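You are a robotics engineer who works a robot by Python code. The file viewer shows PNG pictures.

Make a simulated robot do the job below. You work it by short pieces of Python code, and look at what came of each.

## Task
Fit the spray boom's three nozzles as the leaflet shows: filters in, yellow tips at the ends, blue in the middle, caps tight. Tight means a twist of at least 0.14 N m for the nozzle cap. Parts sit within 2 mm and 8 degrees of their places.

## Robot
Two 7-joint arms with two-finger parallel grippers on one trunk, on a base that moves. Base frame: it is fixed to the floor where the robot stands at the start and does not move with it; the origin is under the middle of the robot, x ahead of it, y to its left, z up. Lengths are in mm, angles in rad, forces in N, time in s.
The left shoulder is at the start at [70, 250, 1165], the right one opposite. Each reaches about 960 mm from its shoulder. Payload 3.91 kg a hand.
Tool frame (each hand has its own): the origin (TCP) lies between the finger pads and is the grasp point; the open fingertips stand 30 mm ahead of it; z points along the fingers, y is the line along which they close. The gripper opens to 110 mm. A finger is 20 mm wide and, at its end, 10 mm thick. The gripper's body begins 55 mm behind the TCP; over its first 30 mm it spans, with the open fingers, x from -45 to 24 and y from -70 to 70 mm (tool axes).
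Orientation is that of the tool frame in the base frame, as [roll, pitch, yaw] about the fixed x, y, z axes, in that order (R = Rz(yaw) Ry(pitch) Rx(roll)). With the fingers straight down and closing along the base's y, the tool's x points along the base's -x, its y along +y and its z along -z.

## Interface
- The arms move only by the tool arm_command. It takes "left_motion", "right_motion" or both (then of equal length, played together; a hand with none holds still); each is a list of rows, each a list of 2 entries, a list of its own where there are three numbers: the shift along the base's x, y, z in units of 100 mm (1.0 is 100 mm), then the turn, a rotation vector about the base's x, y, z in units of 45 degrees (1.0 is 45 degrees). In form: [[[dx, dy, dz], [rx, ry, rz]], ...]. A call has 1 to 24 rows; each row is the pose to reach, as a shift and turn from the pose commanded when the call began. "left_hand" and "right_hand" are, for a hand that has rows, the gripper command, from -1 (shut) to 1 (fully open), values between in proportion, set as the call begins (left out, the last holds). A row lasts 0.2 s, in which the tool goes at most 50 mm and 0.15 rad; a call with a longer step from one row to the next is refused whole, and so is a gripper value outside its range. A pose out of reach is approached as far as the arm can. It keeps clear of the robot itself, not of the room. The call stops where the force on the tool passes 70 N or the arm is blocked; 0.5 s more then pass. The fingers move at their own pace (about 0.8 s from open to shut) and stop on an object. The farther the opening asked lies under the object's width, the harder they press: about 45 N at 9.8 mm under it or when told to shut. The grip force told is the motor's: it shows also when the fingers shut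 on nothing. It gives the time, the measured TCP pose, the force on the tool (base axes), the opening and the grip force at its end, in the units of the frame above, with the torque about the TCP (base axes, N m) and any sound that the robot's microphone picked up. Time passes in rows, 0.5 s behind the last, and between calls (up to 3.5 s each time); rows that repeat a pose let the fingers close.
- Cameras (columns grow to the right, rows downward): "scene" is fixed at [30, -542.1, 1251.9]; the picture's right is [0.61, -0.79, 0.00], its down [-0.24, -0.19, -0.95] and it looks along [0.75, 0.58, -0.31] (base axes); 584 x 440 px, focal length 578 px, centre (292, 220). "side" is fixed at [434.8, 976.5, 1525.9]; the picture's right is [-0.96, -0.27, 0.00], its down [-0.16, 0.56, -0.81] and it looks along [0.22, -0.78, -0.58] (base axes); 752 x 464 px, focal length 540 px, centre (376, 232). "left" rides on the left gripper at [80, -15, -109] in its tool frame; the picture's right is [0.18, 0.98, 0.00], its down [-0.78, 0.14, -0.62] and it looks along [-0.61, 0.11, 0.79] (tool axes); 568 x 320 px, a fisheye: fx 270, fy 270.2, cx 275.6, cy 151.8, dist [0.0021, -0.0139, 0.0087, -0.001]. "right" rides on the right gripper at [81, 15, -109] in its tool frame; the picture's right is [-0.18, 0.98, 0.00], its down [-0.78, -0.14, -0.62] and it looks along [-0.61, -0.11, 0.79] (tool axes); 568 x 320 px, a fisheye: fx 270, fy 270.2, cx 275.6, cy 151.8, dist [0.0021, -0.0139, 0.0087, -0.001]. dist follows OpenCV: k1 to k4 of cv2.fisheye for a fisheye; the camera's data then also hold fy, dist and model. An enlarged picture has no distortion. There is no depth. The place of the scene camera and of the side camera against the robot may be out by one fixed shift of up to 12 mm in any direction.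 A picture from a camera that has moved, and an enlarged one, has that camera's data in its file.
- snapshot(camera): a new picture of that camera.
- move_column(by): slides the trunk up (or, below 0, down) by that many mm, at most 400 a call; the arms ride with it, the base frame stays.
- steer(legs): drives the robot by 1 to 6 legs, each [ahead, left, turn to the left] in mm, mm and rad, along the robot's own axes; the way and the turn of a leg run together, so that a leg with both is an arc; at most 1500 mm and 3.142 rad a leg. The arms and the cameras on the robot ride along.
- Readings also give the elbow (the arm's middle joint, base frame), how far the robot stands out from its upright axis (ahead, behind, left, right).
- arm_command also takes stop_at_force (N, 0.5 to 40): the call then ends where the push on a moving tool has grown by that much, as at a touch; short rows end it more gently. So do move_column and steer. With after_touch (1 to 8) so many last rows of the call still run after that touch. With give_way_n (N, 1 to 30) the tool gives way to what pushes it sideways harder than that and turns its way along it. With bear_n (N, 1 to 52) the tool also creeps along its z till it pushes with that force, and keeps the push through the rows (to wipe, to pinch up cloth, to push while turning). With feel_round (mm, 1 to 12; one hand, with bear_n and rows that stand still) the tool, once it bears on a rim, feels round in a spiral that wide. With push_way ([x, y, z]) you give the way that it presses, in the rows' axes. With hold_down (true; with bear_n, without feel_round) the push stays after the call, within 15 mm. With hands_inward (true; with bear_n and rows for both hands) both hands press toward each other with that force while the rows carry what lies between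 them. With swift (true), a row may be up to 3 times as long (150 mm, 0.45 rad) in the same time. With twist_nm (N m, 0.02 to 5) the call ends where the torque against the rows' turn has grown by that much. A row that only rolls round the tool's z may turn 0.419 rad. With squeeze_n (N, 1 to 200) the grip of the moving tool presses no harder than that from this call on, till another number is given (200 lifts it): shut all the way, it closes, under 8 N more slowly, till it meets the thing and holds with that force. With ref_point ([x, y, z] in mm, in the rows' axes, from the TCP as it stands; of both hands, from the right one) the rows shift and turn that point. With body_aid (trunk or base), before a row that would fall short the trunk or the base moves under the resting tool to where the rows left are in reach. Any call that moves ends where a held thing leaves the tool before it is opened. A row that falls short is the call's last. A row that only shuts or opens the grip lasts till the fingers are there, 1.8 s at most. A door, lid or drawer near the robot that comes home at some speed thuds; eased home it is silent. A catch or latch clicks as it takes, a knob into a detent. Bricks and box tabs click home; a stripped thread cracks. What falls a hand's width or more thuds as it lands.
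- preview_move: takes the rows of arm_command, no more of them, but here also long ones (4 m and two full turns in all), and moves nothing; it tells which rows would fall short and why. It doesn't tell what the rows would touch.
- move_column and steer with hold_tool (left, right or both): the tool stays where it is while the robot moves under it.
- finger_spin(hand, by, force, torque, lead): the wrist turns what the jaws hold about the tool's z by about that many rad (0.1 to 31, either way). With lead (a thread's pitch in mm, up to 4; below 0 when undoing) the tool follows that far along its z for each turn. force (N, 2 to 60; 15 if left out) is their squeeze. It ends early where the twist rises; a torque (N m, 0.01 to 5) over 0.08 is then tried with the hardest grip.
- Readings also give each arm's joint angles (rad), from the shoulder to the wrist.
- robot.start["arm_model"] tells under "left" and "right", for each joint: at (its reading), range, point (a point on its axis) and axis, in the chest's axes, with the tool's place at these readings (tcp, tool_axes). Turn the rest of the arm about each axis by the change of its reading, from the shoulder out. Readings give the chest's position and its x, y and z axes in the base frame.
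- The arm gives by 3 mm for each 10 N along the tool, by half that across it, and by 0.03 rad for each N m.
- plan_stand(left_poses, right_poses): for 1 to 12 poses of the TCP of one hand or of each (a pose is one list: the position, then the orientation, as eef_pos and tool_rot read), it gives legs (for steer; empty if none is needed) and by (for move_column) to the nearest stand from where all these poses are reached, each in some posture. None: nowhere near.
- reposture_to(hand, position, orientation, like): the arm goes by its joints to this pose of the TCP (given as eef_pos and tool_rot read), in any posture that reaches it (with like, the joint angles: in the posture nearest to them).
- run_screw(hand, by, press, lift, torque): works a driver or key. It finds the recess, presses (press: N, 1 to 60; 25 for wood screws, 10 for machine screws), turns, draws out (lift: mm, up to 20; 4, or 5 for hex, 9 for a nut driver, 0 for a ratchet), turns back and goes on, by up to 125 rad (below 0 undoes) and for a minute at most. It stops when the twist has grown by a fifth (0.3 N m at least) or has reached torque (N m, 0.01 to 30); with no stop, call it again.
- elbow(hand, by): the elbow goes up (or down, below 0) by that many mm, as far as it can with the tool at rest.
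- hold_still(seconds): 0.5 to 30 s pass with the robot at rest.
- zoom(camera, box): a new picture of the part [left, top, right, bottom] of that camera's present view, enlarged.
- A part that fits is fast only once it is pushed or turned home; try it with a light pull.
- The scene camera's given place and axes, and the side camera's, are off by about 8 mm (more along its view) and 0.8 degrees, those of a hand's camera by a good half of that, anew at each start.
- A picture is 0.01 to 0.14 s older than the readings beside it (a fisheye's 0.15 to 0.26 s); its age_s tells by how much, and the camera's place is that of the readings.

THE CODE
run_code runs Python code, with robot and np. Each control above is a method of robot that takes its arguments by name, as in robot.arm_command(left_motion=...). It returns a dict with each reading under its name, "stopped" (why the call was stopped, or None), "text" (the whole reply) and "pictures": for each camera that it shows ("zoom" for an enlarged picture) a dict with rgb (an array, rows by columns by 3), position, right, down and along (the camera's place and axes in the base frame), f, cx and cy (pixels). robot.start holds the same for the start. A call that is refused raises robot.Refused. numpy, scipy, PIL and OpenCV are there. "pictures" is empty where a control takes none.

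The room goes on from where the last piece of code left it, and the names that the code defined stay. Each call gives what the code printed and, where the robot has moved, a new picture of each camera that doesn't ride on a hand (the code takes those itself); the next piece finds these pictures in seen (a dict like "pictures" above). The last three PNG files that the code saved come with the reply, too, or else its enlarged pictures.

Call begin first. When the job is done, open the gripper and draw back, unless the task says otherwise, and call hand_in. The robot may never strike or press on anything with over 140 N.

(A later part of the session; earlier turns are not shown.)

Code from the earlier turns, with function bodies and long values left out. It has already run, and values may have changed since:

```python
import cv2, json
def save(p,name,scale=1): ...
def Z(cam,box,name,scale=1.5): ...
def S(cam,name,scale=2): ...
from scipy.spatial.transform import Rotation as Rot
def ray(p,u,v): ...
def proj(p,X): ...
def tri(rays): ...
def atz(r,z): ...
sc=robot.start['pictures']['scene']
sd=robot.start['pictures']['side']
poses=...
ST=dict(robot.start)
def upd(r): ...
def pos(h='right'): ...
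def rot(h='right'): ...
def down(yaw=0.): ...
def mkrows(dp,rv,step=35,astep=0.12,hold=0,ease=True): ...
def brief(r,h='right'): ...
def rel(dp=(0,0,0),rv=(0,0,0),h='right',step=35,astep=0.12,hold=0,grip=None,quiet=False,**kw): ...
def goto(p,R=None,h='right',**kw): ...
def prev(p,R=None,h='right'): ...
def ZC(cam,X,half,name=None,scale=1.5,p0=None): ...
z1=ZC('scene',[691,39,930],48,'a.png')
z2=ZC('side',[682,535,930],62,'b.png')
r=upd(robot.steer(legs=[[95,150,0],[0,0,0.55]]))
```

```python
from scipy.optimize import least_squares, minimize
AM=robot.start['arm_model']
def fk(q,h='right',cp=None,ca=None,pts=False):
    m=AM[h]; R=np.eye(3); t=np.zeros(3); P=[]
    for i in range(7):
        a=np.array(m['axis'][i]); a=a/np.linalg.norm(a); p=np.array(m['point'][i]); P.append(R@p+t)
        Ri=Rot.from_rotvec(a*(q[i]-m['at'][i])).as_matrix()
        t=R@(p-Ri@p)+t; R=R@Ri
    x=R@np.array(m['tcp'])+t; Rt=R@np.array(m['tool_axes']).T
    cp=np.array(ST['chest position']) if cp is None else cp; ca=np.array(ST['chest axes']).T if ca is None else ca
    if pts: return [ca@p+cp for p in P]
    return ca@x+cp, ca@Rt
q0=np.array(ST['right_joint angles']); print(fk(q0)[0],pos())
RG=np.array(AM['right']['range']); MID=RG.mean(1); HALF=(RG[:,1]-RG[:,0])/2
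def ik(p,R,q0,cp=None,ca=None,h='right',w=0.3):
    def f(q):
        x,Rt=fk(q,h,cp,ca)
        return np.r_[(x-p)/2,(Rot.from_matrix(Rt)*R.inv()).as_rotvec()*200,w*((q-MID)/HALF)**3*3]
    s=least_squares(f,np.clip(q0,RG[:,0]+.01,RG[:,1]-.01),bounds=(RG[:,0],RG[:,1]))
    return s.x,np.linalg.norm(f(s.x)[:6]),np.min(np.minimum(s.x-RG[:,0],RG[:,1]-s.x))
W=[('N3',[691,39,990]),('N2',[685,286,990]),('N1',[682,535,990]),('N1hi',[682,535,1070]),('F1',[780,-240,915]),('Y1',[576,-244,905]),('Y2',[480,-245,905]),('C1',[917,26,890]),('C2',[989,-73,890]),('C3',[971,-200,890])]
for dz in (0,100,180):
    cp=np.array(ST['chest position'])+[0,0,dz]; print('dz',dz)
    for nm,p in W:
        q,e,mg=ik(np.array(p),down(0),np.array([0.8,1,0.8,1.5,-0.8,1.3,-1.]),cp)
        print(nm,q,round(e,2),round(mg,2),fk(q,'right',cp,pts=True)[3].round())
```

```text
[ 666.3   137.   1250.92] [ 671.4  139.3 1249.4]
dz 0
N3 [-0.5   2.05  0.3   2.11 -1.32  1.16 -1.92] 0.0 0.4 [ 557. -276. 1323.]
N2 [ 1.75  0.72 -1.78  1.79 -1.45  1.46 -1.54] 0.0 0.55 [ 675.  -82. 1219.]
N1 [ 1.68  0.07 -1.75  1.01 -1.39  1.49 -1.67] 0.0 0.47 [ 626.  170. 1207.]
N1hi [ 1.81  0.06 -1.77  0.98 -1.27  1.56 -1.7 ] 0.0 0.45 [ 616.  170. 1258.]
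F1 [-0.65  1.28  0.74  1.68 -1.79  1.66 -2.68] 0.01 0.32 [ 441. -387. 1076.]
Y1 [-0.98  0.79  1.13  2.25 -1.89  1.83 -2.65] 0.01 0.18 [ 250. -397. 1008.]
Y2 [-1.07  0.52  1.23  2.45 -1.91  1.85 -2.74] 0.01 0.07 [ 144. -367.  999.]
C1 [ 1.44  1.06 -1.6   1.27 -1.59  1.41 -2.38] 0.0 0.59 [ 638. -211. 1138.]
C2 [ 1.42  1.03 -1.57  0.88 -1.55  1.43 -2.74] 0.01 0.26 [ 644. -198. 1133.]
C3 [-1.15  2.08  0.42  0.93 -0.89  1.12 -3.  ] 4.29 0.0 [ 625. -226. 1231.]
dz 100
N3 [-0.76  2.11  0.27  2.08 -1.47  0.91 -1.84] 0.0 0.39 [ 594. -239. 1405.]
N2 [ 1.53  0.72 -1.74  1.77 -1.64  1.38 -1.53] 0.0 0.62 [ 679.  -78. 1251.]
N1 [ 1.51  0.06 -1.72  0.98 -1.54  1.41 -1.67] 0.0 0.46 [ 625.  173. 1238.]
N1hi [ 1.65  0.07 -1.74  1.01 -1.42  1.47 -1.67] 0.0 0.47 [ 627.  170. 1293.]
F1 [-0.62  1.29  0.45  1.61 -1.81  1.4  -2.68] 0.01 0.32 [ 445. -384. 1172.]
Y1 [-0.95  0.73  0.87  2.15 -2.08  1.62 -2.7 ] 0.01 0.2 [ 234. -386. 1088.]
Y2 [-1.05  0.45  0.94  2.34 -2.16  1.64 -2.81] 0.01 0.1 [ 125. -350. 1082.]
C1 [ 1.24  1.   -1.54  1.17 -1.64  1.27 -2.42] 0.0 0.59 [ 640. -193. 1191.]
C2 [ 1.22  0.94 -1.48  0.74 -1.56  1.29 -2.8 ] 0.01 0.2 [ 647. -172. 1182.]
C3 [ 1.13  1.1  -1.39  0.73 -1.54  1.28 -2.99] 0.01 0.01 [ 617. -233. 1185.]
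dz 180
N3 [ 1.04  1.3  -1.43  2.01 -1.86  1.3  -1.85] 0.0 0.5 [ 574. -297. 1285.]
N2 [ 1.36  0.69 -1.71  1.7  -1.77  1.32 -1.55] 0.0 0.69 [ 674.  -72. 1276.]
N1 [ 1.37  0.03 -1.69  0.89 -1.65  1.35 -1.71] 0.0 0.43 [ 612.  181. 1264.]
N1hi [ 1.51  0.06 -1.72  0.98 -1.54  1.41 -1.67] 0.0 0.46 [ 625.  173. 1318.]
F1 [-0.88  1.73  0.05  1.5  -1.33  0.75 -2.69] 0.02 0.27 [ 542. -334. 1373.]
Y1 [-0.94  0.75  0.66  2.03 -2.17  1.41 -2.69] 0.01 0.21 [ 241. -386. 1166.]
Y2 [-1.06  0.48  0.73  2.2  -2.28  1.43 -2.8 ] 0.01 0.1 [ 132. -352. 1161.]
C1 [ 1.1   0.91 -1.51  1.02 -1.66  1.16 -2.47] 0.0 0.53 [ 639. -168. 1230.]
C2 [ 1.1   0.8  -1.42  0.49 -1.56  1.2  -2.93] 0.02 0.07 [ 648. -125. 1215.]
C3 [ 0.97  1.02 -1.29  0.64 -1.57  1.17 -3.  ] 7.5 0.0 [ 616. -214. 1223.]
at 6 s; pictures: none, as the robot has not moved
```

```python
r=upd(robot.move_column(by=100)); brief(r)
YAW=-0.4
q,e,mg=ik(np.array([660,60,1280]),down(YAW),np.array([1.5,1.1,-1.6,2.0,-1.5,1.4,-1.4])); print(q,e,mg)
r=upd(robot.reposture_to(hand='right',position=[660,60,1280],orientation=list(down(YAW).as_euler('xyz')),like=list(q))); print(r['text'])
for nm,p in W:
    print(nm,end=': '); prev(p,down(YAW))
```

```text
t 8.0 pos [672.3, 139.3, 1348.4] rot [-3.141, -0.002, -2.593] F [1.0, 0.0, 0.1] T [0.01, 0.0, -0.03] w 109.9 gf 0.0 | stopped: None
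[ 2.21  1.24 -1.73  2.04 -1.17  1.87 -1.35] 0.004767758042618795 0.13681328731719367
time_s: 14.7
left_eef_pos: [239.5, 727.7, 1304.1]
left_tool_rot: [-3.138, -0.001, -2.593]
left_force: [-0.1, -0.4, -0.4]
left_ft_torque: [-0.01, -0.02, 0.0]
left_grip_width: 110.0
left_grip_force: 0.1
left_joint angles: [2.128, 1.323, -1.552, 1.988, -1.194, 2.012, -2.389]
left_elbow: [-88.9, 773.1, 1330.1]
right_eef_pos: [660.8, 60.1, 1280.4]
right_tool_rot: [-3.14, -0.002, 2.743]
right_force: [0.4, -0.4, 0.0]
right_ft_torque: [-0.02, -0.02, -0.01]
right_grip_width: 109.9
right_grip_force: 0.0
right_joint angles: [2.14, 1.243, -1.639, 2.047, -1.178, 1.897, -1.332]
right_elbow: [580.9, -282.7, 1345.5]
trunk travel left (down, up): [-701.0, 239.0]
robot x, y, heading: [95.3, 147.9, 0.547]
stands out: [502.0, 290.0, 706.0, 696.0]
chest position: [95.8, 148.2, 1266.6]
chest axes: [[0.8535, 0.5211, -0.0026], [-0.5211, 0.8535, -0.0001], [0.0021, 0.0015, 1.0]]
N3: every row is in reach
N2: every row is in reach
N1: every row is in reach
N1hi: every row is in reach
F1: every row is in reach
Y1: every row is in reach
Y2: every row is in reach
C1: every row is in reach
C2: every row is in reach
C3: every row is in reach
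at 15 s; pictures: scene, side
```

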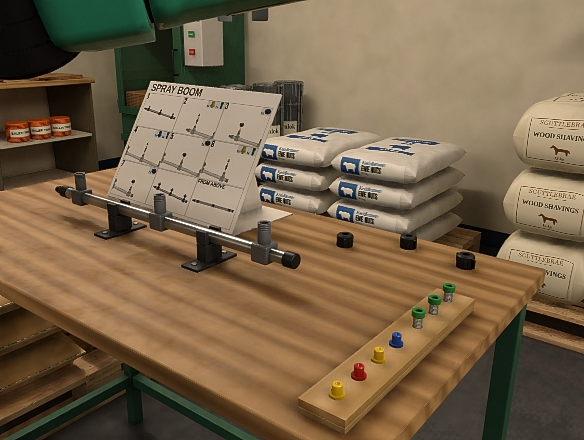

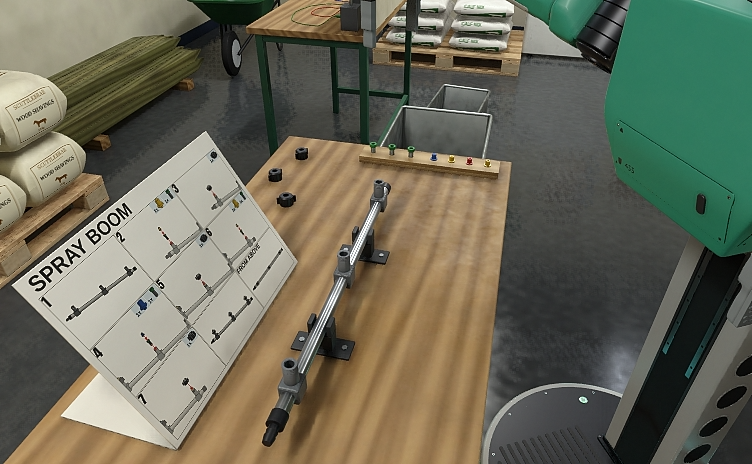

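```python
goto([680,-240,1100],down(YAW)); goto([680,-240,1000],down(YAW),hold=2)
p=S('right','a.png')
print({a:b for a,b in p.items() if a!='rgb'})
z=ZC('right',[682,-240,893],70,'b.png',2,p0=p)
print({a:b for a,b in z.items() if a!='rgb'})
Rm=rot().as_matrix()
print(Rm.T@(p['position']-pos()), Rm.T@p['right'],Rm.T@p['down'],Rm.T@p['along'])
```

```text
t 17.5 pos [681.1, -241.6, 1098.9] rot [3.138, 0.002, 2.735] F [0.5, 0.0, 0.6] T [-0.01, 0.01, -0.03] w 109.9 gf 0.0 | stopped: None
t 19.1 pos [678.8, -239.8, 1000.9] rot [-3.14, 0.002, 2.747] F [0.5, -0.1, 0.2] T [0.04, 0.01, -0.01] w 109.9 gf 0.0 | stopped: None
{'position': array([ 611.1, -195.3, 1110.4]), 'right': array([ 0.54,  0.84, -0.  ]), 'down': array([ 0.66, -0.43,  0.61]), 'along': array([ 0.52, -0.33, -0.79]), 'f': 270.0, 'cx': 275.6, 'cy': 151.8, 'fy': 270.2, 'dist': array([ 0.  , -0.01,  0.01, -0.  ]), 'model': 'fisheye', 'age_s': 0.187}
{'position': array([ 611.1, -195.3, 1110.4]), 'right': array([ 0.54,  0.84, -0.  ]), 'down': array([ 0.66, -0.43,  0.61]), 'along': array([ 0.52, -0.33, -0.79]), 'f': 999.1, 'cx': 278.3, 'cy': 599.0, 'age_s': 0.187}
[  79.39   14.88 -109.68] [-0.18  0.98 -0.  ] [-0.78 -0.14 -0.61] [-0.6  -0.11  0.79]
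at 19 s; pictures: scene, side, a.png, b.png
```

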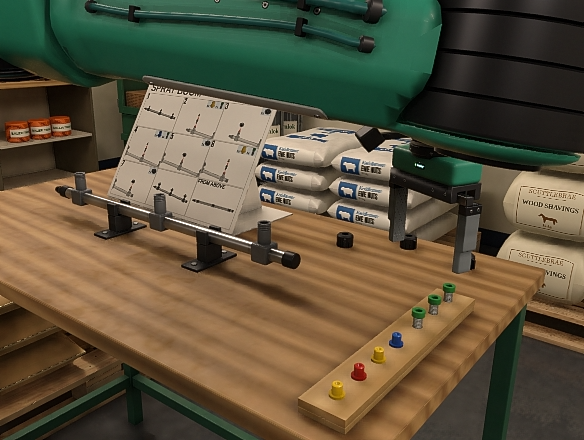

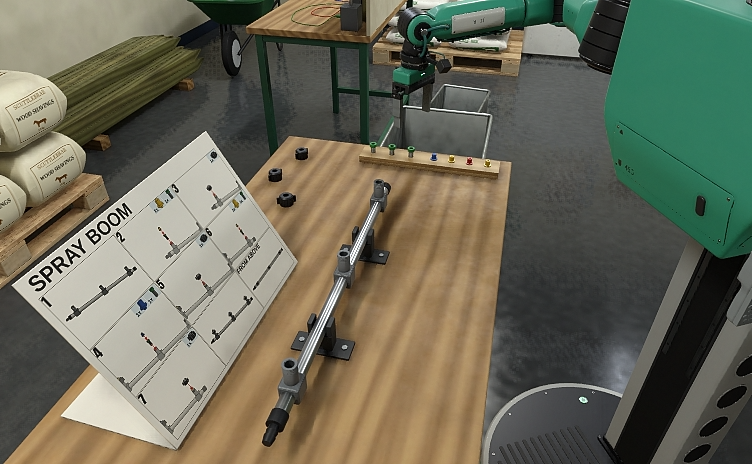

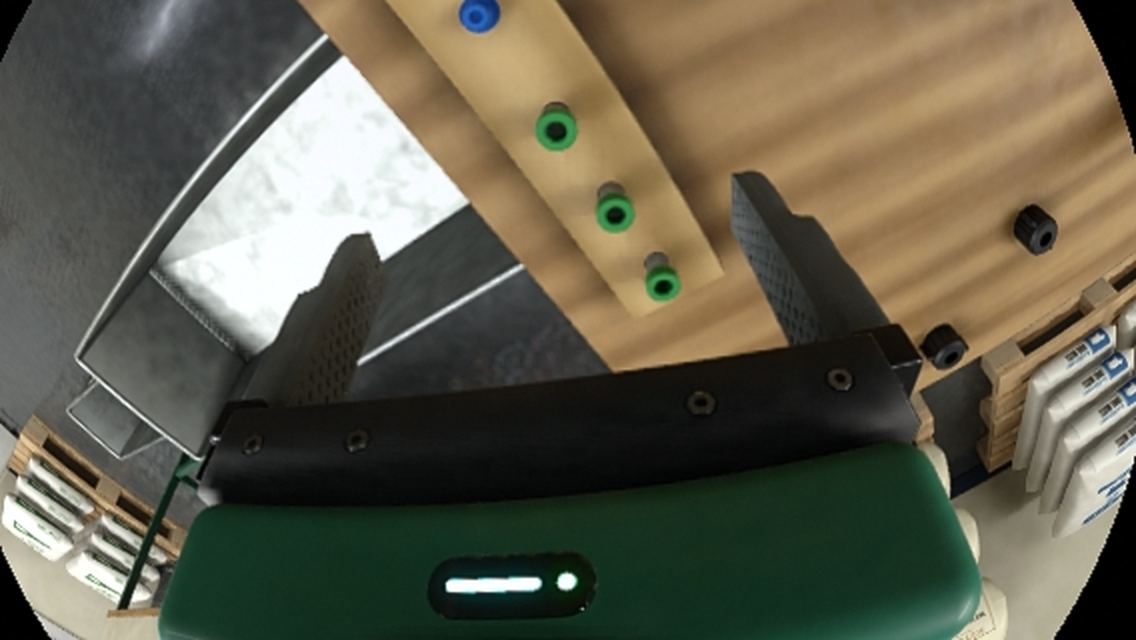

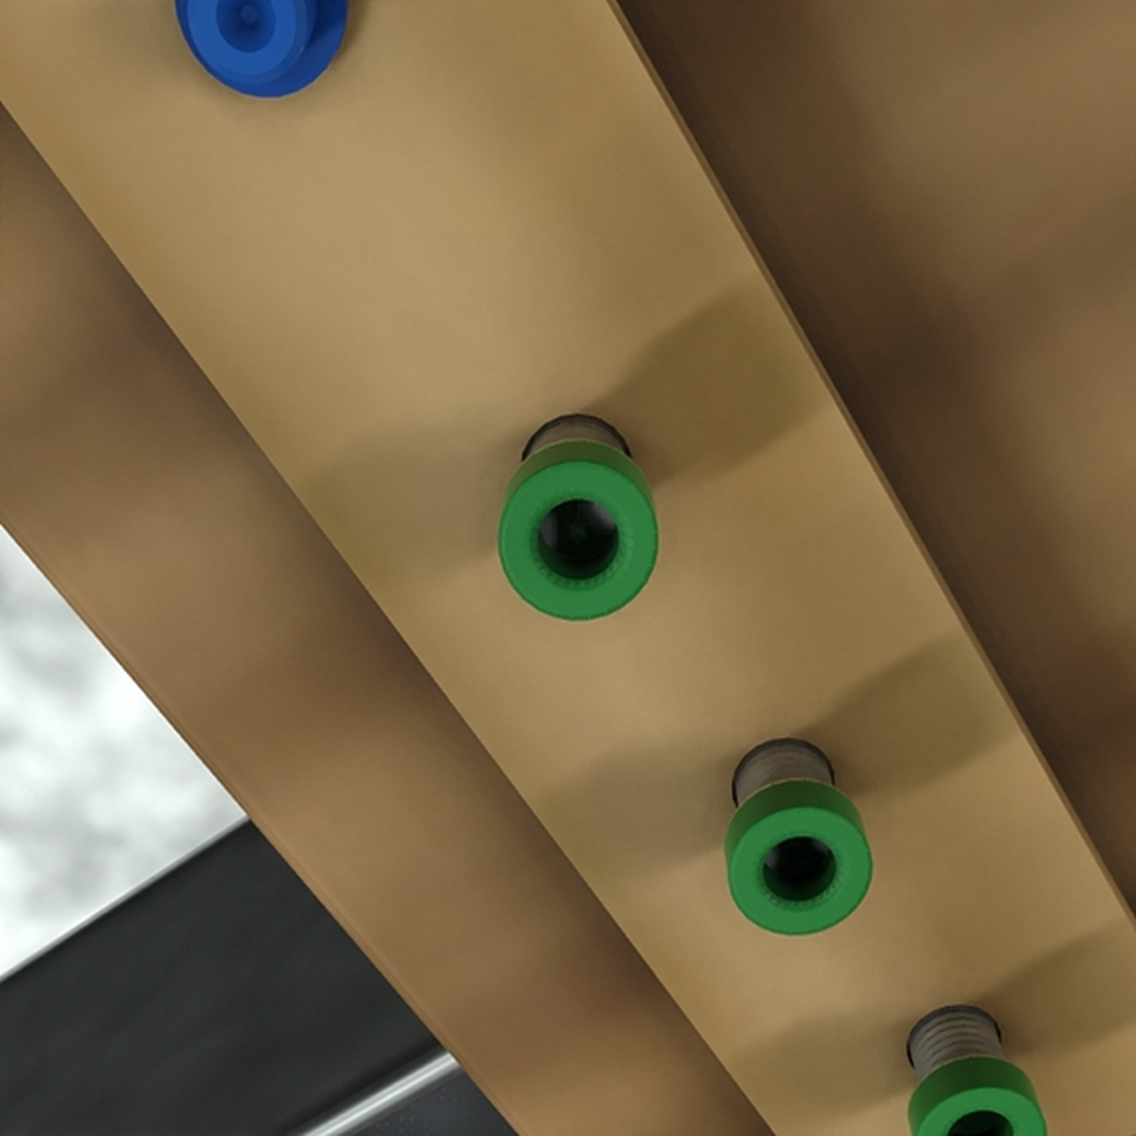

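```python
from scipy import ndimage as ndi
def hz(X,half=50,h='right',p0=None):
    p0=p0 or robot.snapshot(camera=h)['pictures'][h]
    u,v=proj(p0,X); H,Wd=p0['rgb'].shape[:2]
    if not(8<u<Wd-8 and 8<v<H-8): return None
    u=np.clip(u,half,Wd-half); v=np.clip(v,half,H-half)
    z=robot.zoom(camera=h,box=[float(u-half),float(v-half),float(u+half),float(v+half)])['pictures']['zoom']
    z['tcp']=pos(h); z['R']=rot(h).as_matrix()
    return z
def green_holes(z):
    a=z['rgb'].astype(float); g=(a[...,1]>1.35*a[...,0])&(a[...,1]>1.2*a[...,2])
    if g.sum()<100: return []
    lev=np.percentile(a[...,1][g],70)
    gb=g&(a[...,1]>0.5*lev)
    gb=ndi.binary_closing(gb,iterations=1)
    holes=ndi.binary_fill_holes(gb)&~gb
    l,n=ndi.label(holes); out=[]
    for i in range(1,n+1):
        m=(l==i)
        if m.sum()>150:
            c=max(cv2.findContours(m.astype(np.uint8),cv2.RETR_EXTERNAL,cv2.CHAIN_APPROX_NONE)[0],key=len)
            e=cv2.fitEllipse(c); out.append((e[0][0]+.5,e[0][1]+.5,e[1][0],e[1][1]))
    return out
FP={'F1':np.array([782,-240,893.]),'F2':np.array([732,-240,893.]),'F3':np.array([682,-240,893.])}
CAL=[]
def grab():
    p0=robot.snapshot(camera='right')['pictures']['right']
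    for k,X in FP.items():
        z=hz(X,45,p0=p0)
        if z is None: continue
        hs=green_holes(z); pr=proj(z,X)
        if not hs: continue
        b=min(hs,key=lambda t:np.hypot(t[0]-pr[0],t[1]-pr[1]))
        Xe=atz(ray(z,b[0],b[1]),893)
        if np.linalg.norm(Xe-X)<20:
            CAL.append((k,z,b,NV[0])); print(' ',k,np.round(b,1),Xe)
    Rm=rot().as_matrix(); print('  off',Rm.T@(p0['position']-pos()))
    NV[0]+=1
NV=[0]
grab()
for p_,y_ in [([730,-240,960],-0.4),([690,-240,960],-0.4),([700,-200,980],-0.4),([700,-290,980],-0.4),([720,-240,1060],-0.4),([720,-240,960],-1.0),([730,-240,960],-1.6),([730,-240,1040],-1.6),([730,-240,960],-2.2)]:
    goto(p_,down(y_),hold=3); grab()
```

```text
F1 [287.1 241.9  41.2  52.6] [ 775.25 -233.77  893.  ]
  F2 [286.3 251.8  50.9  58.2] [ 726.38 -234.69  893.  ]
  F3 [291.3 260.5  60.5  60.7] [ 677.46 -235.61  893.  ]
  off [  79.39   14.88 -109.68]
t 20.6 pos [731.2, -240.9, 960.4] rot [-3.14, 0.002, 2.747] F [-0.8, -0.6, 0.7] T [-0.02, 0.03, 0.01] w 109.9 gf 0.2 | stopped: None
  F1 [291.4 221.2  57.7  68.6] [ 773.97 -233.15  893.  ]
  F2 [294.4 228.9  73.1  79.1] [ 725.38 -234.24  893.  ]
  F3 [309.7 182.8  71.7  84.1] [ 676.7  -234.77  893.  ]
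  off [  79.63   16.51 -109.59]
t 21.8 pos [690.4, -239.5, 962.3] rot [-3.141, -0.001, 2.736] F [0.1, 0.0, 0.3] T [0.01, 0.02, 0.0] w 109.9 gf 0.0 | stopped: None
  F1 [279.1 215.8  45.6  60.6] [ 772.1  -233.36  893.  ]
  F2 [282.4 221.8  60.2  69.9] [ 723.47 -234.09  893.  ]
  F3 [288.1 228.4  74.2  74.8] [ 674.68 -234.84  893.  ]
  off [  80.64   15.64 -108.33]
t 22.9 pos [699.2, -200.0, 978.2] rot [-3.14, -0.001, 2.736] F [-0.1, 0.4, 0.1] T [0.0, -0.01, 0.04] w 109.9 gf 0.0 | stopped: None
  F1 [281.4 235.3  43.9  57. ] [ 774.47 -235.12  893.  ]
  F2 [285.  243.4  54.1  63.5] [ 725.52 -235.93  893.  ]
  F3 [295.8 263.2  61.9  69.3] [ 676.65 -236.99  893.  ]
  off [  79.4    14.42 -109.14]
t 24.2 pos [699.0, -287.4, 980.5] rot [-3.139, -0.005, 2.744] F [-0.3, -0.4, -0.2] T [0.0, 0.01, -0.02] w 109.9 gf 0.0 | stopped: None
  F2 [262.3 255.4  57.   67.8] [ 724.98 -236.24  893.  ]
  F3 [265.3 175.8  65.7  76.5] [ 676.03 -236.96  893.  ]
  off [  80.83   15.03 -108.14]
t 25.5 pos [718.4, -240.1, 1059.9] rot [3.138, 0.001, 2.745] F [0.1, 0.7, 0.7] T [0.02, 0.03, 0.0] w 109.9 gf 0.1 | stopped: None
  F1 [279.3 253.8  43.   46.7] [ 774.25 -234.23  893.  ]
  F2 [283.1 259.3  47.5  49.5] [ 724.97 -235.07  893.  ]
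  F3 [290.1 132.9  49.1  56.8] [ 675.75 -235.85  893.  ]
  off [  81.34   14.96 -109.43]
t 27.4 pos [721.4, -242.3, 958.6] rot [-3.141, 0.002, 2.136] F [0.4, 0.2, 1.5] T [-0.03, -0.04, -0.01] w 109.9 gf 0.0 | stopped: None
  F1 [244.  237.   57.4  70.1] [ 774.8  -232.87  893.  ]
  F2 [253.1 235.6  70.8  75.7] [ 725.95 -233.73  893.  ]
  F3 [279.1 255.3  67.1  78. ] [ 677.12 -234.58  893.  ]
  off [  82.04   15.87 -109.97]
t 29.1 pos [730.9, -239.0, 959.1] rot [-3.141, -0.003, 1.541] F [-0.7, 0.6, -0.8] T [0.0, -0.01, -0.02] w 109.9 gf 0.1 | stopped: None
  F1 [210.3 270.2  64.6  75.4] [ 776.46 -233.36  893.  ]
  F2 [237.  260.8  70.3  76.1] [ 727.63 -234.24  893.  ]
  F3 [267.9 273.3  59.2  73. ] [ 678.84 -235.03  893.  ]
  off [  80.88   13.94 -109.57]
t 30.5 pos [729.3, -239.8, 1041.4] rot [3.136, 0.006, 1.544] F [0.2, -0.1, 0.7] T [0.02, 0.01, -0.04] w 109.9 gf 0.1 | stopped: None
  F1 [220.8 292.1  46.2  51.9] [ 775.44 -235.23  893.  ]
  F2 [245.6 290.6  51.6  52.3] [ 726.33 -235.97  893.  ]
  F3 [275.1 299.1  45.8  52.2] [ 677.28 -236.72  893.  ]
  off [  78.3   12.7 -109.1]
t 32.4 pos [729.7, -240.8, 958.2] rot [-3.138, -0.002, 0.942] F [0.1, 0.2, 1.0] T [-0.04, -0.01, 0.0] w 109.9 gf 0.0 | stopped: None
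  F1 [199.9 292.4  67.7  77.2] [ 778.63 -232.74  893.  ]
  F2 [229.2 275.5  69.9  75.5] [ 729.65 -233.52  893.  ]
  F3 [254.3 270.3  56.6  69.3] [ 680.72 -234.25  893.  ]
  off [  83.14   13.99 -109.58]
at 32 s; pictures: scene, side, 109_zoom.png, 110_zoom.png, 111_zoom.png
```

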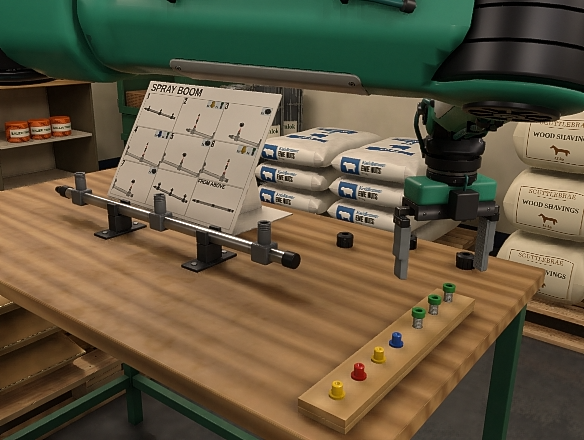

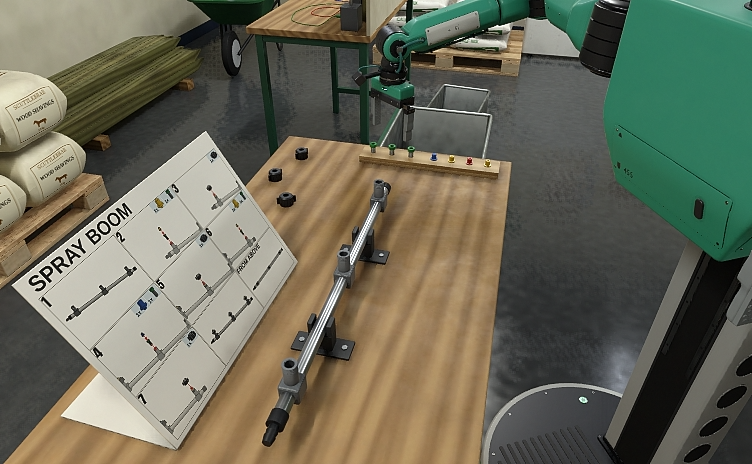

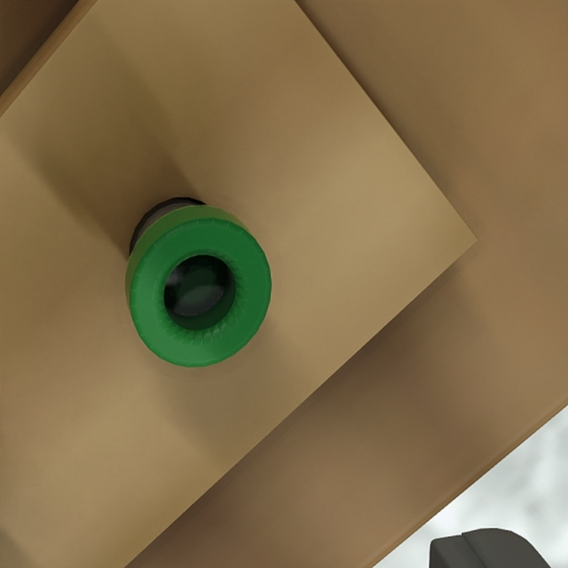

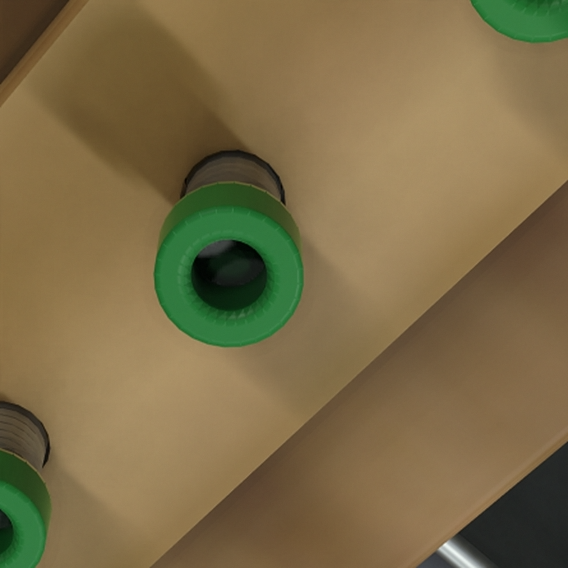

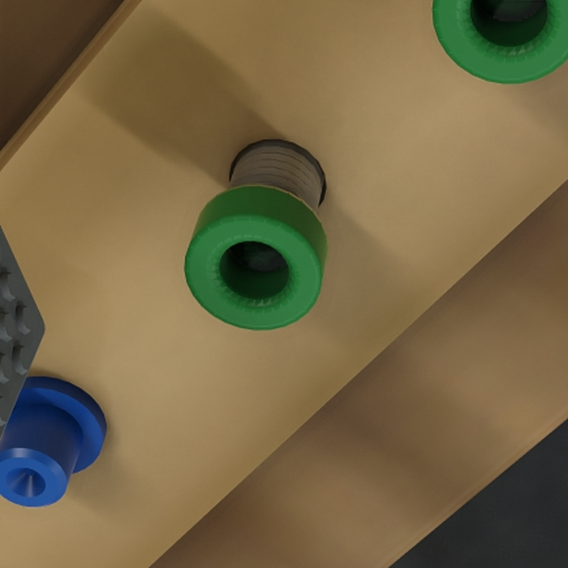

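```python
def camM(z): return np.array([z['right'],z['down'],z['along']]).T
Rc0=Rot.from_matrix([z['R'].T@camM(z) for k,z,b,n in CAL]).mean().as_matrix()
tc0=np.mean([z['R'].T@(z['position']-z['tcp']) for k,z,b,n in CAL],0); print(Rc0,tc0)
print([np.round(Rot.from_matrix(Rc0.T@z['R'].T@camM(z)).as_rotvec()*1000,1).tolist() for k,z,b,n in CAL[::3]])
def toolpose(z,w):
    Rb=camM(z)@Rc0.T; tb=z['position']-Rb@tc0
    R=Rot.from_matrix([z['R'],Rb]).mean(weights=[1-w+1e-9,w+1e-9]).as_matrix()
    return (1-w)*z['tcp']+w*tb,R
names=list(FP)
def resid(x,w):
    Rc=Rc0@Rot.from_rotvec(x[:3]).as_matrix(); tc=tc0+x[3:6]; out=[]
    for k,z,b,n in CAL:
        t,R=toolpose(z,w); X=x[6+3*names.index(k):][:3]
        c=Rc.T@(R.T@(X-t)-tc)
        out+= [c[0]-c[2]*(b[0]-z['cx'])/z['f'], c[1]-c[2]*(b[1]-z['cy'])/z['f']]
    return np.r_[out,x[3:6]/4*0.5,x[:3]/0.008*0.5]
for w in (0,0.5,1):
    s=least_squares(resid,np.r_[np.zeros(6),np.concatenate([FP[k] for k in names])],args=(w,))
    print(w,np.sqrt(np.mean(s.fun[:-6]**2)),s.x[:3]*1000,s.x[3:6],s.x[6:].reshape(3,3))
    print(s.fun[:-6].reshape(-1,2)[::3].T)
```

```text
[[-0.18 -0.78 -0.6 ]
 [ 0.98 -0.14 -0.11]
 [-0.   -0.61  0.79]] [  80.55   14.79 -109.29]
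[[2.9, -0.4, 0.9], [2.3, -2.0, 1.6], [0.2, -1.0, 0.8], [-1.5, 0.3, 0.7], [-3.0, 1.6, -0.1], [0.3, 0.0, 1.1], [-1.0, 0.2, -1.5], [-1.1, 2.3, -1.5], [-0.7, -0.9, -0.2], [0.5, 0.2, -1.7]]
0 0.5638542197743733 [-1.08 -7.05 -3.44] [-2.16  0.97  1.33] [[ 776.35 -236.35  889.96]
 [ 727.12 -237.28  889.98]
 [ 677.76 -237.98  890.27]]
[[-1.08 -0.   -0.04  0.26  0.58  0.35  0.64 -0.22 -0.06 -0.12]
 [-0.42  0.63  0.54  0.1  -0.5  -0.66 -0.33  0.31  1.13 -0.84]]
0.5 0.46359577393851087 [ 5.8  -1.89 -0.43] [-2.98 -0.34  0.04] [[ 776.25 -235.82  890.62]
 [ 726.99 -236.74  890.78]
 [ 677.71 -237.47  890.95]]
[[-1.04 -0.34  0.1   0.56  0.67  0.08  0.35 -0.17  0.18  0.08]
 [-0.43  0.39  0.9  -0.28 -0.6   0.28 -0.12 -0.06 -0.02  0.2 ]]
1 0.764439882783002 [12.48  3.24  2.59] [-3.77 -1.63 -1.61] [[ 776.15 -235.3   891.69]
 [ 726.87 -236.19  891.99]
 [ 677.66 -236.97  892.04]]
[[-1.   -0.69  0.25  0.87  0.76 -0.19  0.06 -0.12  0.44  0.27]
 [-0.44  0.16  1.26 -0.66 -0.7   1.21  0.1  -0.42 -1.19  1.25]]
at 32 s; pictures: none, as the robot has not moved
```

```python
CMD={'p':np.array([730,-240,960.]),'R':down(-2.2)}
def go(p=None,yaw=None,R=None,**kw):
    p=CMD['p'] if p is None else np.array(p,float)
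    R=down(yaw) if yaw is not None else (R if R is not None else CMD['R'])
    r=rel(p-CMD['p'],(R*CMD['R'].inv()).as_rotvec(),**kw)
    CMD['p']=p.copy(); CMD['R']=R
    if r['stopped'] or 'short' in r['text']: print('!!',r['text'])
    return r
_hz=hz
def hz(X,half=50,h='right',p0=None):
    z=_hz(X,half,h,p0)
    if z is not None: z['cp']=CMD['p'].copy(); z['cR']=CMD['R'].as_matrix()
    return z
FP={'F1':np.array([776.2,-235.8,891.]),'F2':np.array([727,-236.7,891.]),'F3':np.array([677.7,-237.5,891.])}
CAL1=CAL; CAL=[]
grab()
for p_,y_ in [([730,-240,950],-1.6),([730,-240,950],-1.0),([730,-240,950],-0.4),([730,-240,1000],-0.4),([730,-240,1080],-0.4),([700,-240,950],-0.4),([670,-240,950],-0.4),([700,-210,950],-0.4),([700,-265,950],-0.4),([730,-240,950],0.1),([730,-240,950],-0.4)]:
    go(p_,y_,hold=3,quiet=True); print(CMD['p'],pos()-CMD['p'],(rot()*CMD['R'].inv()).as_rotvec()*1000,ST['chest position']); grab()
```

```text
F1 [261.3 287.   69.2  78.8] [ 778.64 -232.73  893.  ]
  F2 [281.  273.3  69.6  75.6] [ 729.66 -233.48  893.  ]
  F3 [289.1 270.6  55.8  68.7] [ 680.72 -234.21  893.  ]
  off [  83.14   13.99 -109.58]
[ 730. -240.  950.] [ 0.9  1.1 -1.9] [ 6.07  2.41 -0.58] [96.0, 148.2, 1259.2]
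  F1 [260.6 289.6  67.7  79.9] [ 776.21 -232.43  893.  ]
  F2 [285.3 275.4  72.7  79.6] [ 727.78 -233.15  893.  ]
  F3 [305.3 282.1  60.   74.8] [ 679.41 -233.93  893.  ]
  off [  81.73   14.41 -109.25]
[ 730. -240.  950.] [-0.2 -0.8 -1.3] [1.12 3.8  2.41] [95.1, 147.2, 1257.2]
  F1 [266.8 294.1  59.6  78.2] [ 775.25 -234.16  893.  ]
  F2 [287.7 291.   73.5  79.4] [ 726.67 -234.86  893.  ]
  F3 [314.2 306.4  65.3  79.7] [ 677.96 -235.61  893.  ]
  off [  81.21   14.55 -110.09]
[ 730. -240.  950.] [ 1.6  1.2 -0.7] [-1.11  9.16 -1.57] [94.9, 146.6, 1255.4]
  F1 [280.1 280.5  58.   71. ] [ 774.33 -234.14  893.  ]
  F2 [288.7 291.8  75.   84.7] [ 725.82 -235.33  893.  ]
  F3 [310.  229.8  74.4  86.3] [ 676.99 -235.69  893.  ]
  off [  80.9    14.73 -109.43]
[ 730. -240. 1000.] [-0.9 -0.8 -1.8] [-1.1   9.16 -2.57] [95.0, 146.5, 1255.4]
  F1 [277.6 296.5  51.6  58.3] [ 775.38 -234.59  893.  ]
  F2 [288.2 300.   60.7  61.2] [ 726.37 -235.35  893.  ]
  F3 [299.8 144.8  61.2  71.8] [ 677.28 -236.03  893.  ]
  off [  79.39   16.17 -110.04]
[ 730. -240. 1080.] [-2.3 -1.9  0.7] [0.31 7.46 6.42] [96.3, 147.5, 1257.9]
  F1 [277.  306.2  40.9  43.4] [ 776.19 -234.81  893.  ]
  F2 [286.3 292.1  43.4  46.7] [ 726.84 -235.64  893.  ]
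  off [  80.23   16.1  -109.68]
[ 700. -240.  950.] [-2.1  1.  -0.5] [0.31 7.46 6.42] [95.1, 147.0, 1252.8]
  F1 [274.6 261.1  48.2  64.3] [ 772.03 -233.38  893.  ]
  F2 [281.6 269.7  64.   74.1] [ 723.49 -234.16  893.  ]
  F3 [294.8 278.9  76.   78.7] [ 674.91 -234.87  893.  ]
  off [  80.91   15.92 -109.68]
[ 670. -240.  950.] [-1.4  0.7 -0.2] [0.31 7.46 6.42] [95.1, 146.9, 1250.3]
  F2 [270.  267.3  54.9  69.3] [ 722.78 -235.37  893.  ]
  F3 [272.2 273.3  70.5  79.8] [ 673.82 -236.33  893.  ]
  off [  80.95   16.01 -109.08]
[ 700. -210.  950.] [ 1.   0.8 -1.6] [0.31 7.46 6.42] [95.5, 147.9, 1248.9]
  F1 [283.  267.8  46.1  63.2] [ 773.61 -233.57  893.  ]
  F2 [291.8 276.7  59.8  72.2] [ 724.92 -234.47  893.  ]
  F3 [307.3 293.   68.1  77.9] [ 676.19 -235.35  893.  ]
  off [  80.48   15.13 -109.98]
[ 700. -265.  950.] [ 0.8  0.  -2.1] [0.31 7.46 6.42] [95.3, 146.9, 1248.1]
  F1 [258.8 266.7  49.   65.9] [ 771.38 -235.21  893.  ]
  F2 [258.6 279.9  65.5  76. ] [ 722.96 -236.02  893.  ]
  F3 [267.  286.8  77.1  82.9] [ 674.52 -236.7   893.  ]
  off [  81.14   15.18 -108.97]
[ 730. -240.  950.] [0.9 1.2 1.4] [-3.97  3.63 -4.4 ] [96.0, 147.2, 1244.8]
  F1 [277.8 282.7  56.   69.3] [ 774.25 -236.22  893.  ]
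  F2 [279.9 297.6  72.8  77. ] [ 725.91 -236.89  893.  ]
  F3 [283.3 133.7  81.5  93.7] [ 677.43 -237.67  893.  ]
  off [  79.81   14.16 -107.73]
[ 730. -240.  950.] [-1.   0.1  3. ] [3.46 7.22 8.41] [96.1, 147.2, 1244.8]
  F1 [278.  280.3  57.6  70.2] [ 774.09 -234.38  893.  ]
  F2 [282.9 290.2  73.9  85.9] [ 725.33 -235.76  893.  ]
  F3 [303.9 235.1  74.3  85.8] [ 676.49 -236.13  893.  ]
  off [  80.82   16.04 -106.95]
at 49 s; pictures: scene, side, 168_zoom.png, 169_zoom.png, 170_zoom.png
```

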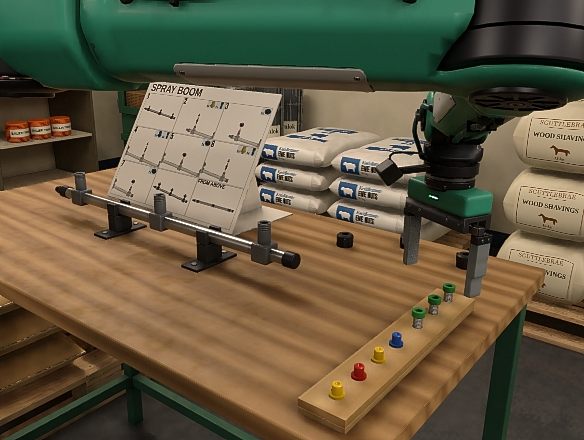

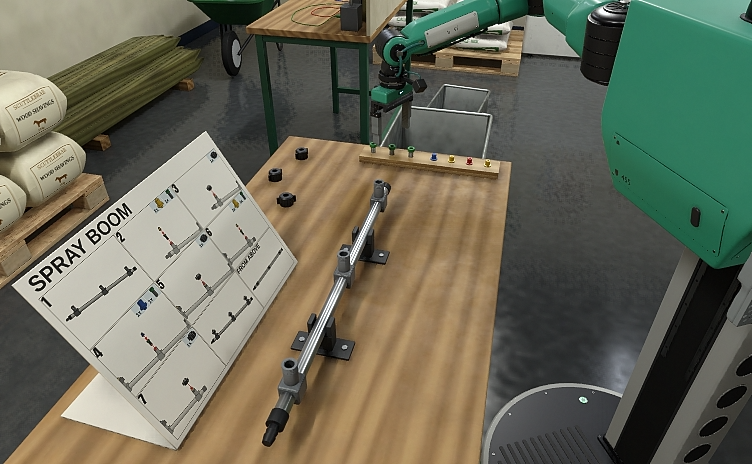

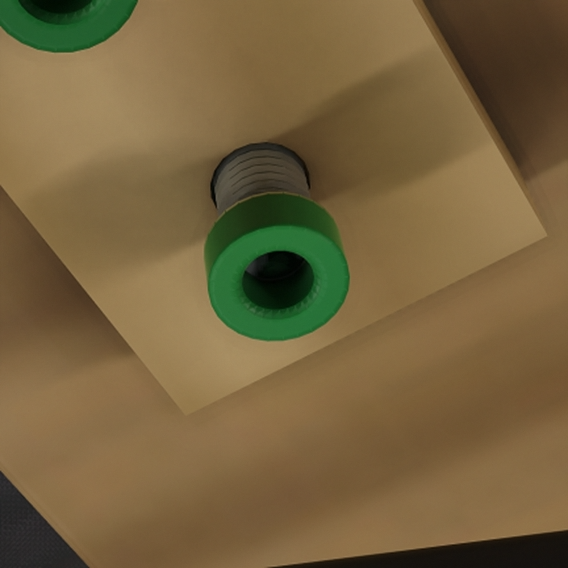

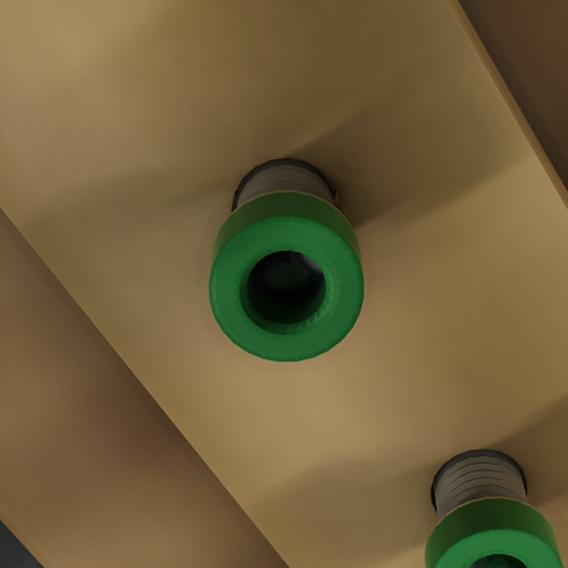

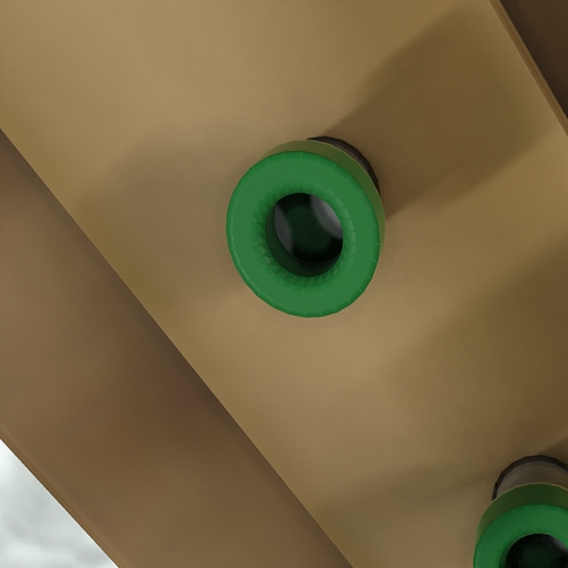

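```python
def resid2(x,w=(1,0,0)):
    Rc=Rc0@Rot.from_rotvec(x[:3]).as_matrix(); tc=tc0+x[3:6]; out=[]
    dR=Rot.from_rotvec(x[15:18]).as_matrix()
    for k,z,b,n in CAL:
        X=x[6+3*names.index(k):][:3]
        t,R=toolpose(z,0.5)
        R=z['cR']@dR; t=w[0]*z['cp']+(1-w[0])*t
        c=Rc.T@(R.T@(X-t)-tc)
        out+= [c[0]-c[2]*(b[0]-z['cx'])/z['f'], c[1]-c[2]*(b[1]-z['cy'])/z['f']]
    return np.r_[out,x[3:6]/4*0.3,x[:3]/0.008*0.3,x[15:18]*1000]
for w in (1,0.5,0):
    s=least_squares(resid2,np.r_[np.zeros(6),np.concatenate([FP[k] for k in names]),0,0,0],args=((w,),))
    print(w,np.sqrt(np.mean(s.fun[:-9]**2)),s.x[:3]*1000,s.x[3:6],s.x[6:15].reshape(3,3))
    rr=s.fun[:-9].reshape(-1,2); ns=np.array([n for k,z,b,n in CAL])
    print(np.array([rr[ns==n].mean(0) for n in np.unique(ns)]).T)
print(np.array([Rot.from_matrix(z['cR'].T@toolpose(z,0.5)[1]).as_rotvec()*1000 for k,z,b,n in CAL if k=='F2']).T)
print(np.array([toolpose(z,0.5)[0]-z['cp'] for k,z,b,n in CAL if k=='F2']).T)
```

```text
1 0.4906432869044864 [  5.67 -18.01 -23.02] [-1.94  3.61 -0.  ] [[ 777.11 -236.33  887.9 ]
 [ 727.05 -237.49  888.88]
 [ 677.06 -238.41  889.94]]
[[ 0.6   0.17 -1.13  0.29 -0.32 -0.12 -0.57  0.87 -0.08  0.24  0.37 -0.06]
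 [ 0.13 -0.62  0.1   0.08  0.25 -0.06 -0.41 -0.04 -0.19  0.53  0.71 -0.52]]
0.5 0.35073890165933863 [  1.09 -11.46 -12.61] [-0.08  2.59  0.  ] [[ 777.93 -235.95  886.85]
 [ 727.47 -236.96  887.18]
 [ 676.95 -237.73  887.55]]
[[ 0.28  0.07 -0.53 -0.2  -0.29 -0.1  -0.4   0.88 -0.06  0.13  0.14  0.33]
 [ 0.   -0.08 -0.21 -0.03  0.34 -0.05  0.26 -0.18 -0.43  0.45  0.28 -0.43]]
0 0.4525298131165294 [-3.47 -4.67 -2.37] [ 1.83  1.52 -0.  ] [[ 778.76 -235.56  885.81]
 [ 727.89 -236.42  885.49]
 [ 676.85 -237.05  885.17]]
[[-0.04 -0.01  0.08 -0.69 -0.24 -0.1  -0.23  0.88 -0.04  0.04 -0.11  0.72]
 [-0.12  0.45 -0.53 -0.13  0.44 -0.04  0.92 -0.32 -0.68  0.39 -0.14 -0.36]]
[[ 3.97  3.84  2.41  5.08  5.52  3.98  3.2   3.11  4.29  3.42  4.24  0.5 ]
 [ 2.34  4.39  3.11  8.03  7.35  5.62  6.22  5.95  7.27  7.77  3.51  6.9 ]
 [-1.15  0.76 -2.2   2.04  3.52 -6.34 -5.73 -6.26 -6.02 -6.19  3.94 -7.81]]
[[ 0.17  0.57 -0.48  1.38 -0.11 -1.82 -2.03 -1.27  0.99  0.48  1.36 -0.84]
 [ 0.49  1.53 -0.57  1.16 -0.57 -1.56  1.46  1.24  0.76  0.23  0.89  0.56]
 [-1.67 -1.77 -0.91 -0.63 -1.36  1.02 -0.24 -0.22 -1.25 -2.31  0.66  1.93]]
at 49 s; pictures: none, as the robot has not moved
```

```python
def gw(w): return float(np.clip(w/55-1,-1,1))
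def grip(w,n=5,**kw):
    r=upd(robot.arm_command(right_motion=[[[0,0,0],[0,0,0]]]*n,right_hand=gw(w),**kw)); brief(r); return r
def zb(box,name=None,scale=2):
    z=robot.zoom(camera='right',box=box)['pictures']['zoom']; z['tcp']=pos(); z['R']=rot().as_matrix(); z['cp']=CMD['p'].copy(); z['cR']=CMD['R'].as_matrix()
    if name: save(z,name,scale)
    return z
go([727,-150,980],-0.4,quiet=True)
FZ={}
grip(110,2); FZ[110]=zb([160,0,400,240],'a.png')
grip(40); FZ[40]=zb([216,40,336,160],'b.png')
grip(0); FZ[0]=zb([226,50,326,150],'c.png')
for k,z in FZ.items(): print(k,z['f'],z['cx'],z['cy'])
```

```text
t 50.6 pos [728.1, -145.5, 978.6] rot [-3.138, -0.004, 2.746] F [-0.5, -0.7, 0.5] T [-0.01, -0.02, -0.01] w 109.9 gf 0.0 | stopped: None
t 52.2 pos [727.9, -145.7, 978.8] rot [-3.141, -0.006, 2.746] F [0.3, -0.2, -0.8] T [-0.03, 0.01, 0.0] w 39.8 gf 0.0 | stopped: None
t 53.8 pos [728.2, -146.0, 978.8] rot [-3.139, -0.008, 2.746] F [-0.1, 0.2, -0.1] T [0.02, -0.01, 0.0] w 0.0 gf 35.2 | stopped: None
110 524.5 271.7 368.4
40 1181.9 281.8 529.9
0 1443.0 281.4 577.6
at 54 s; pictures: scene, side, a.png, b.png, c.png
```

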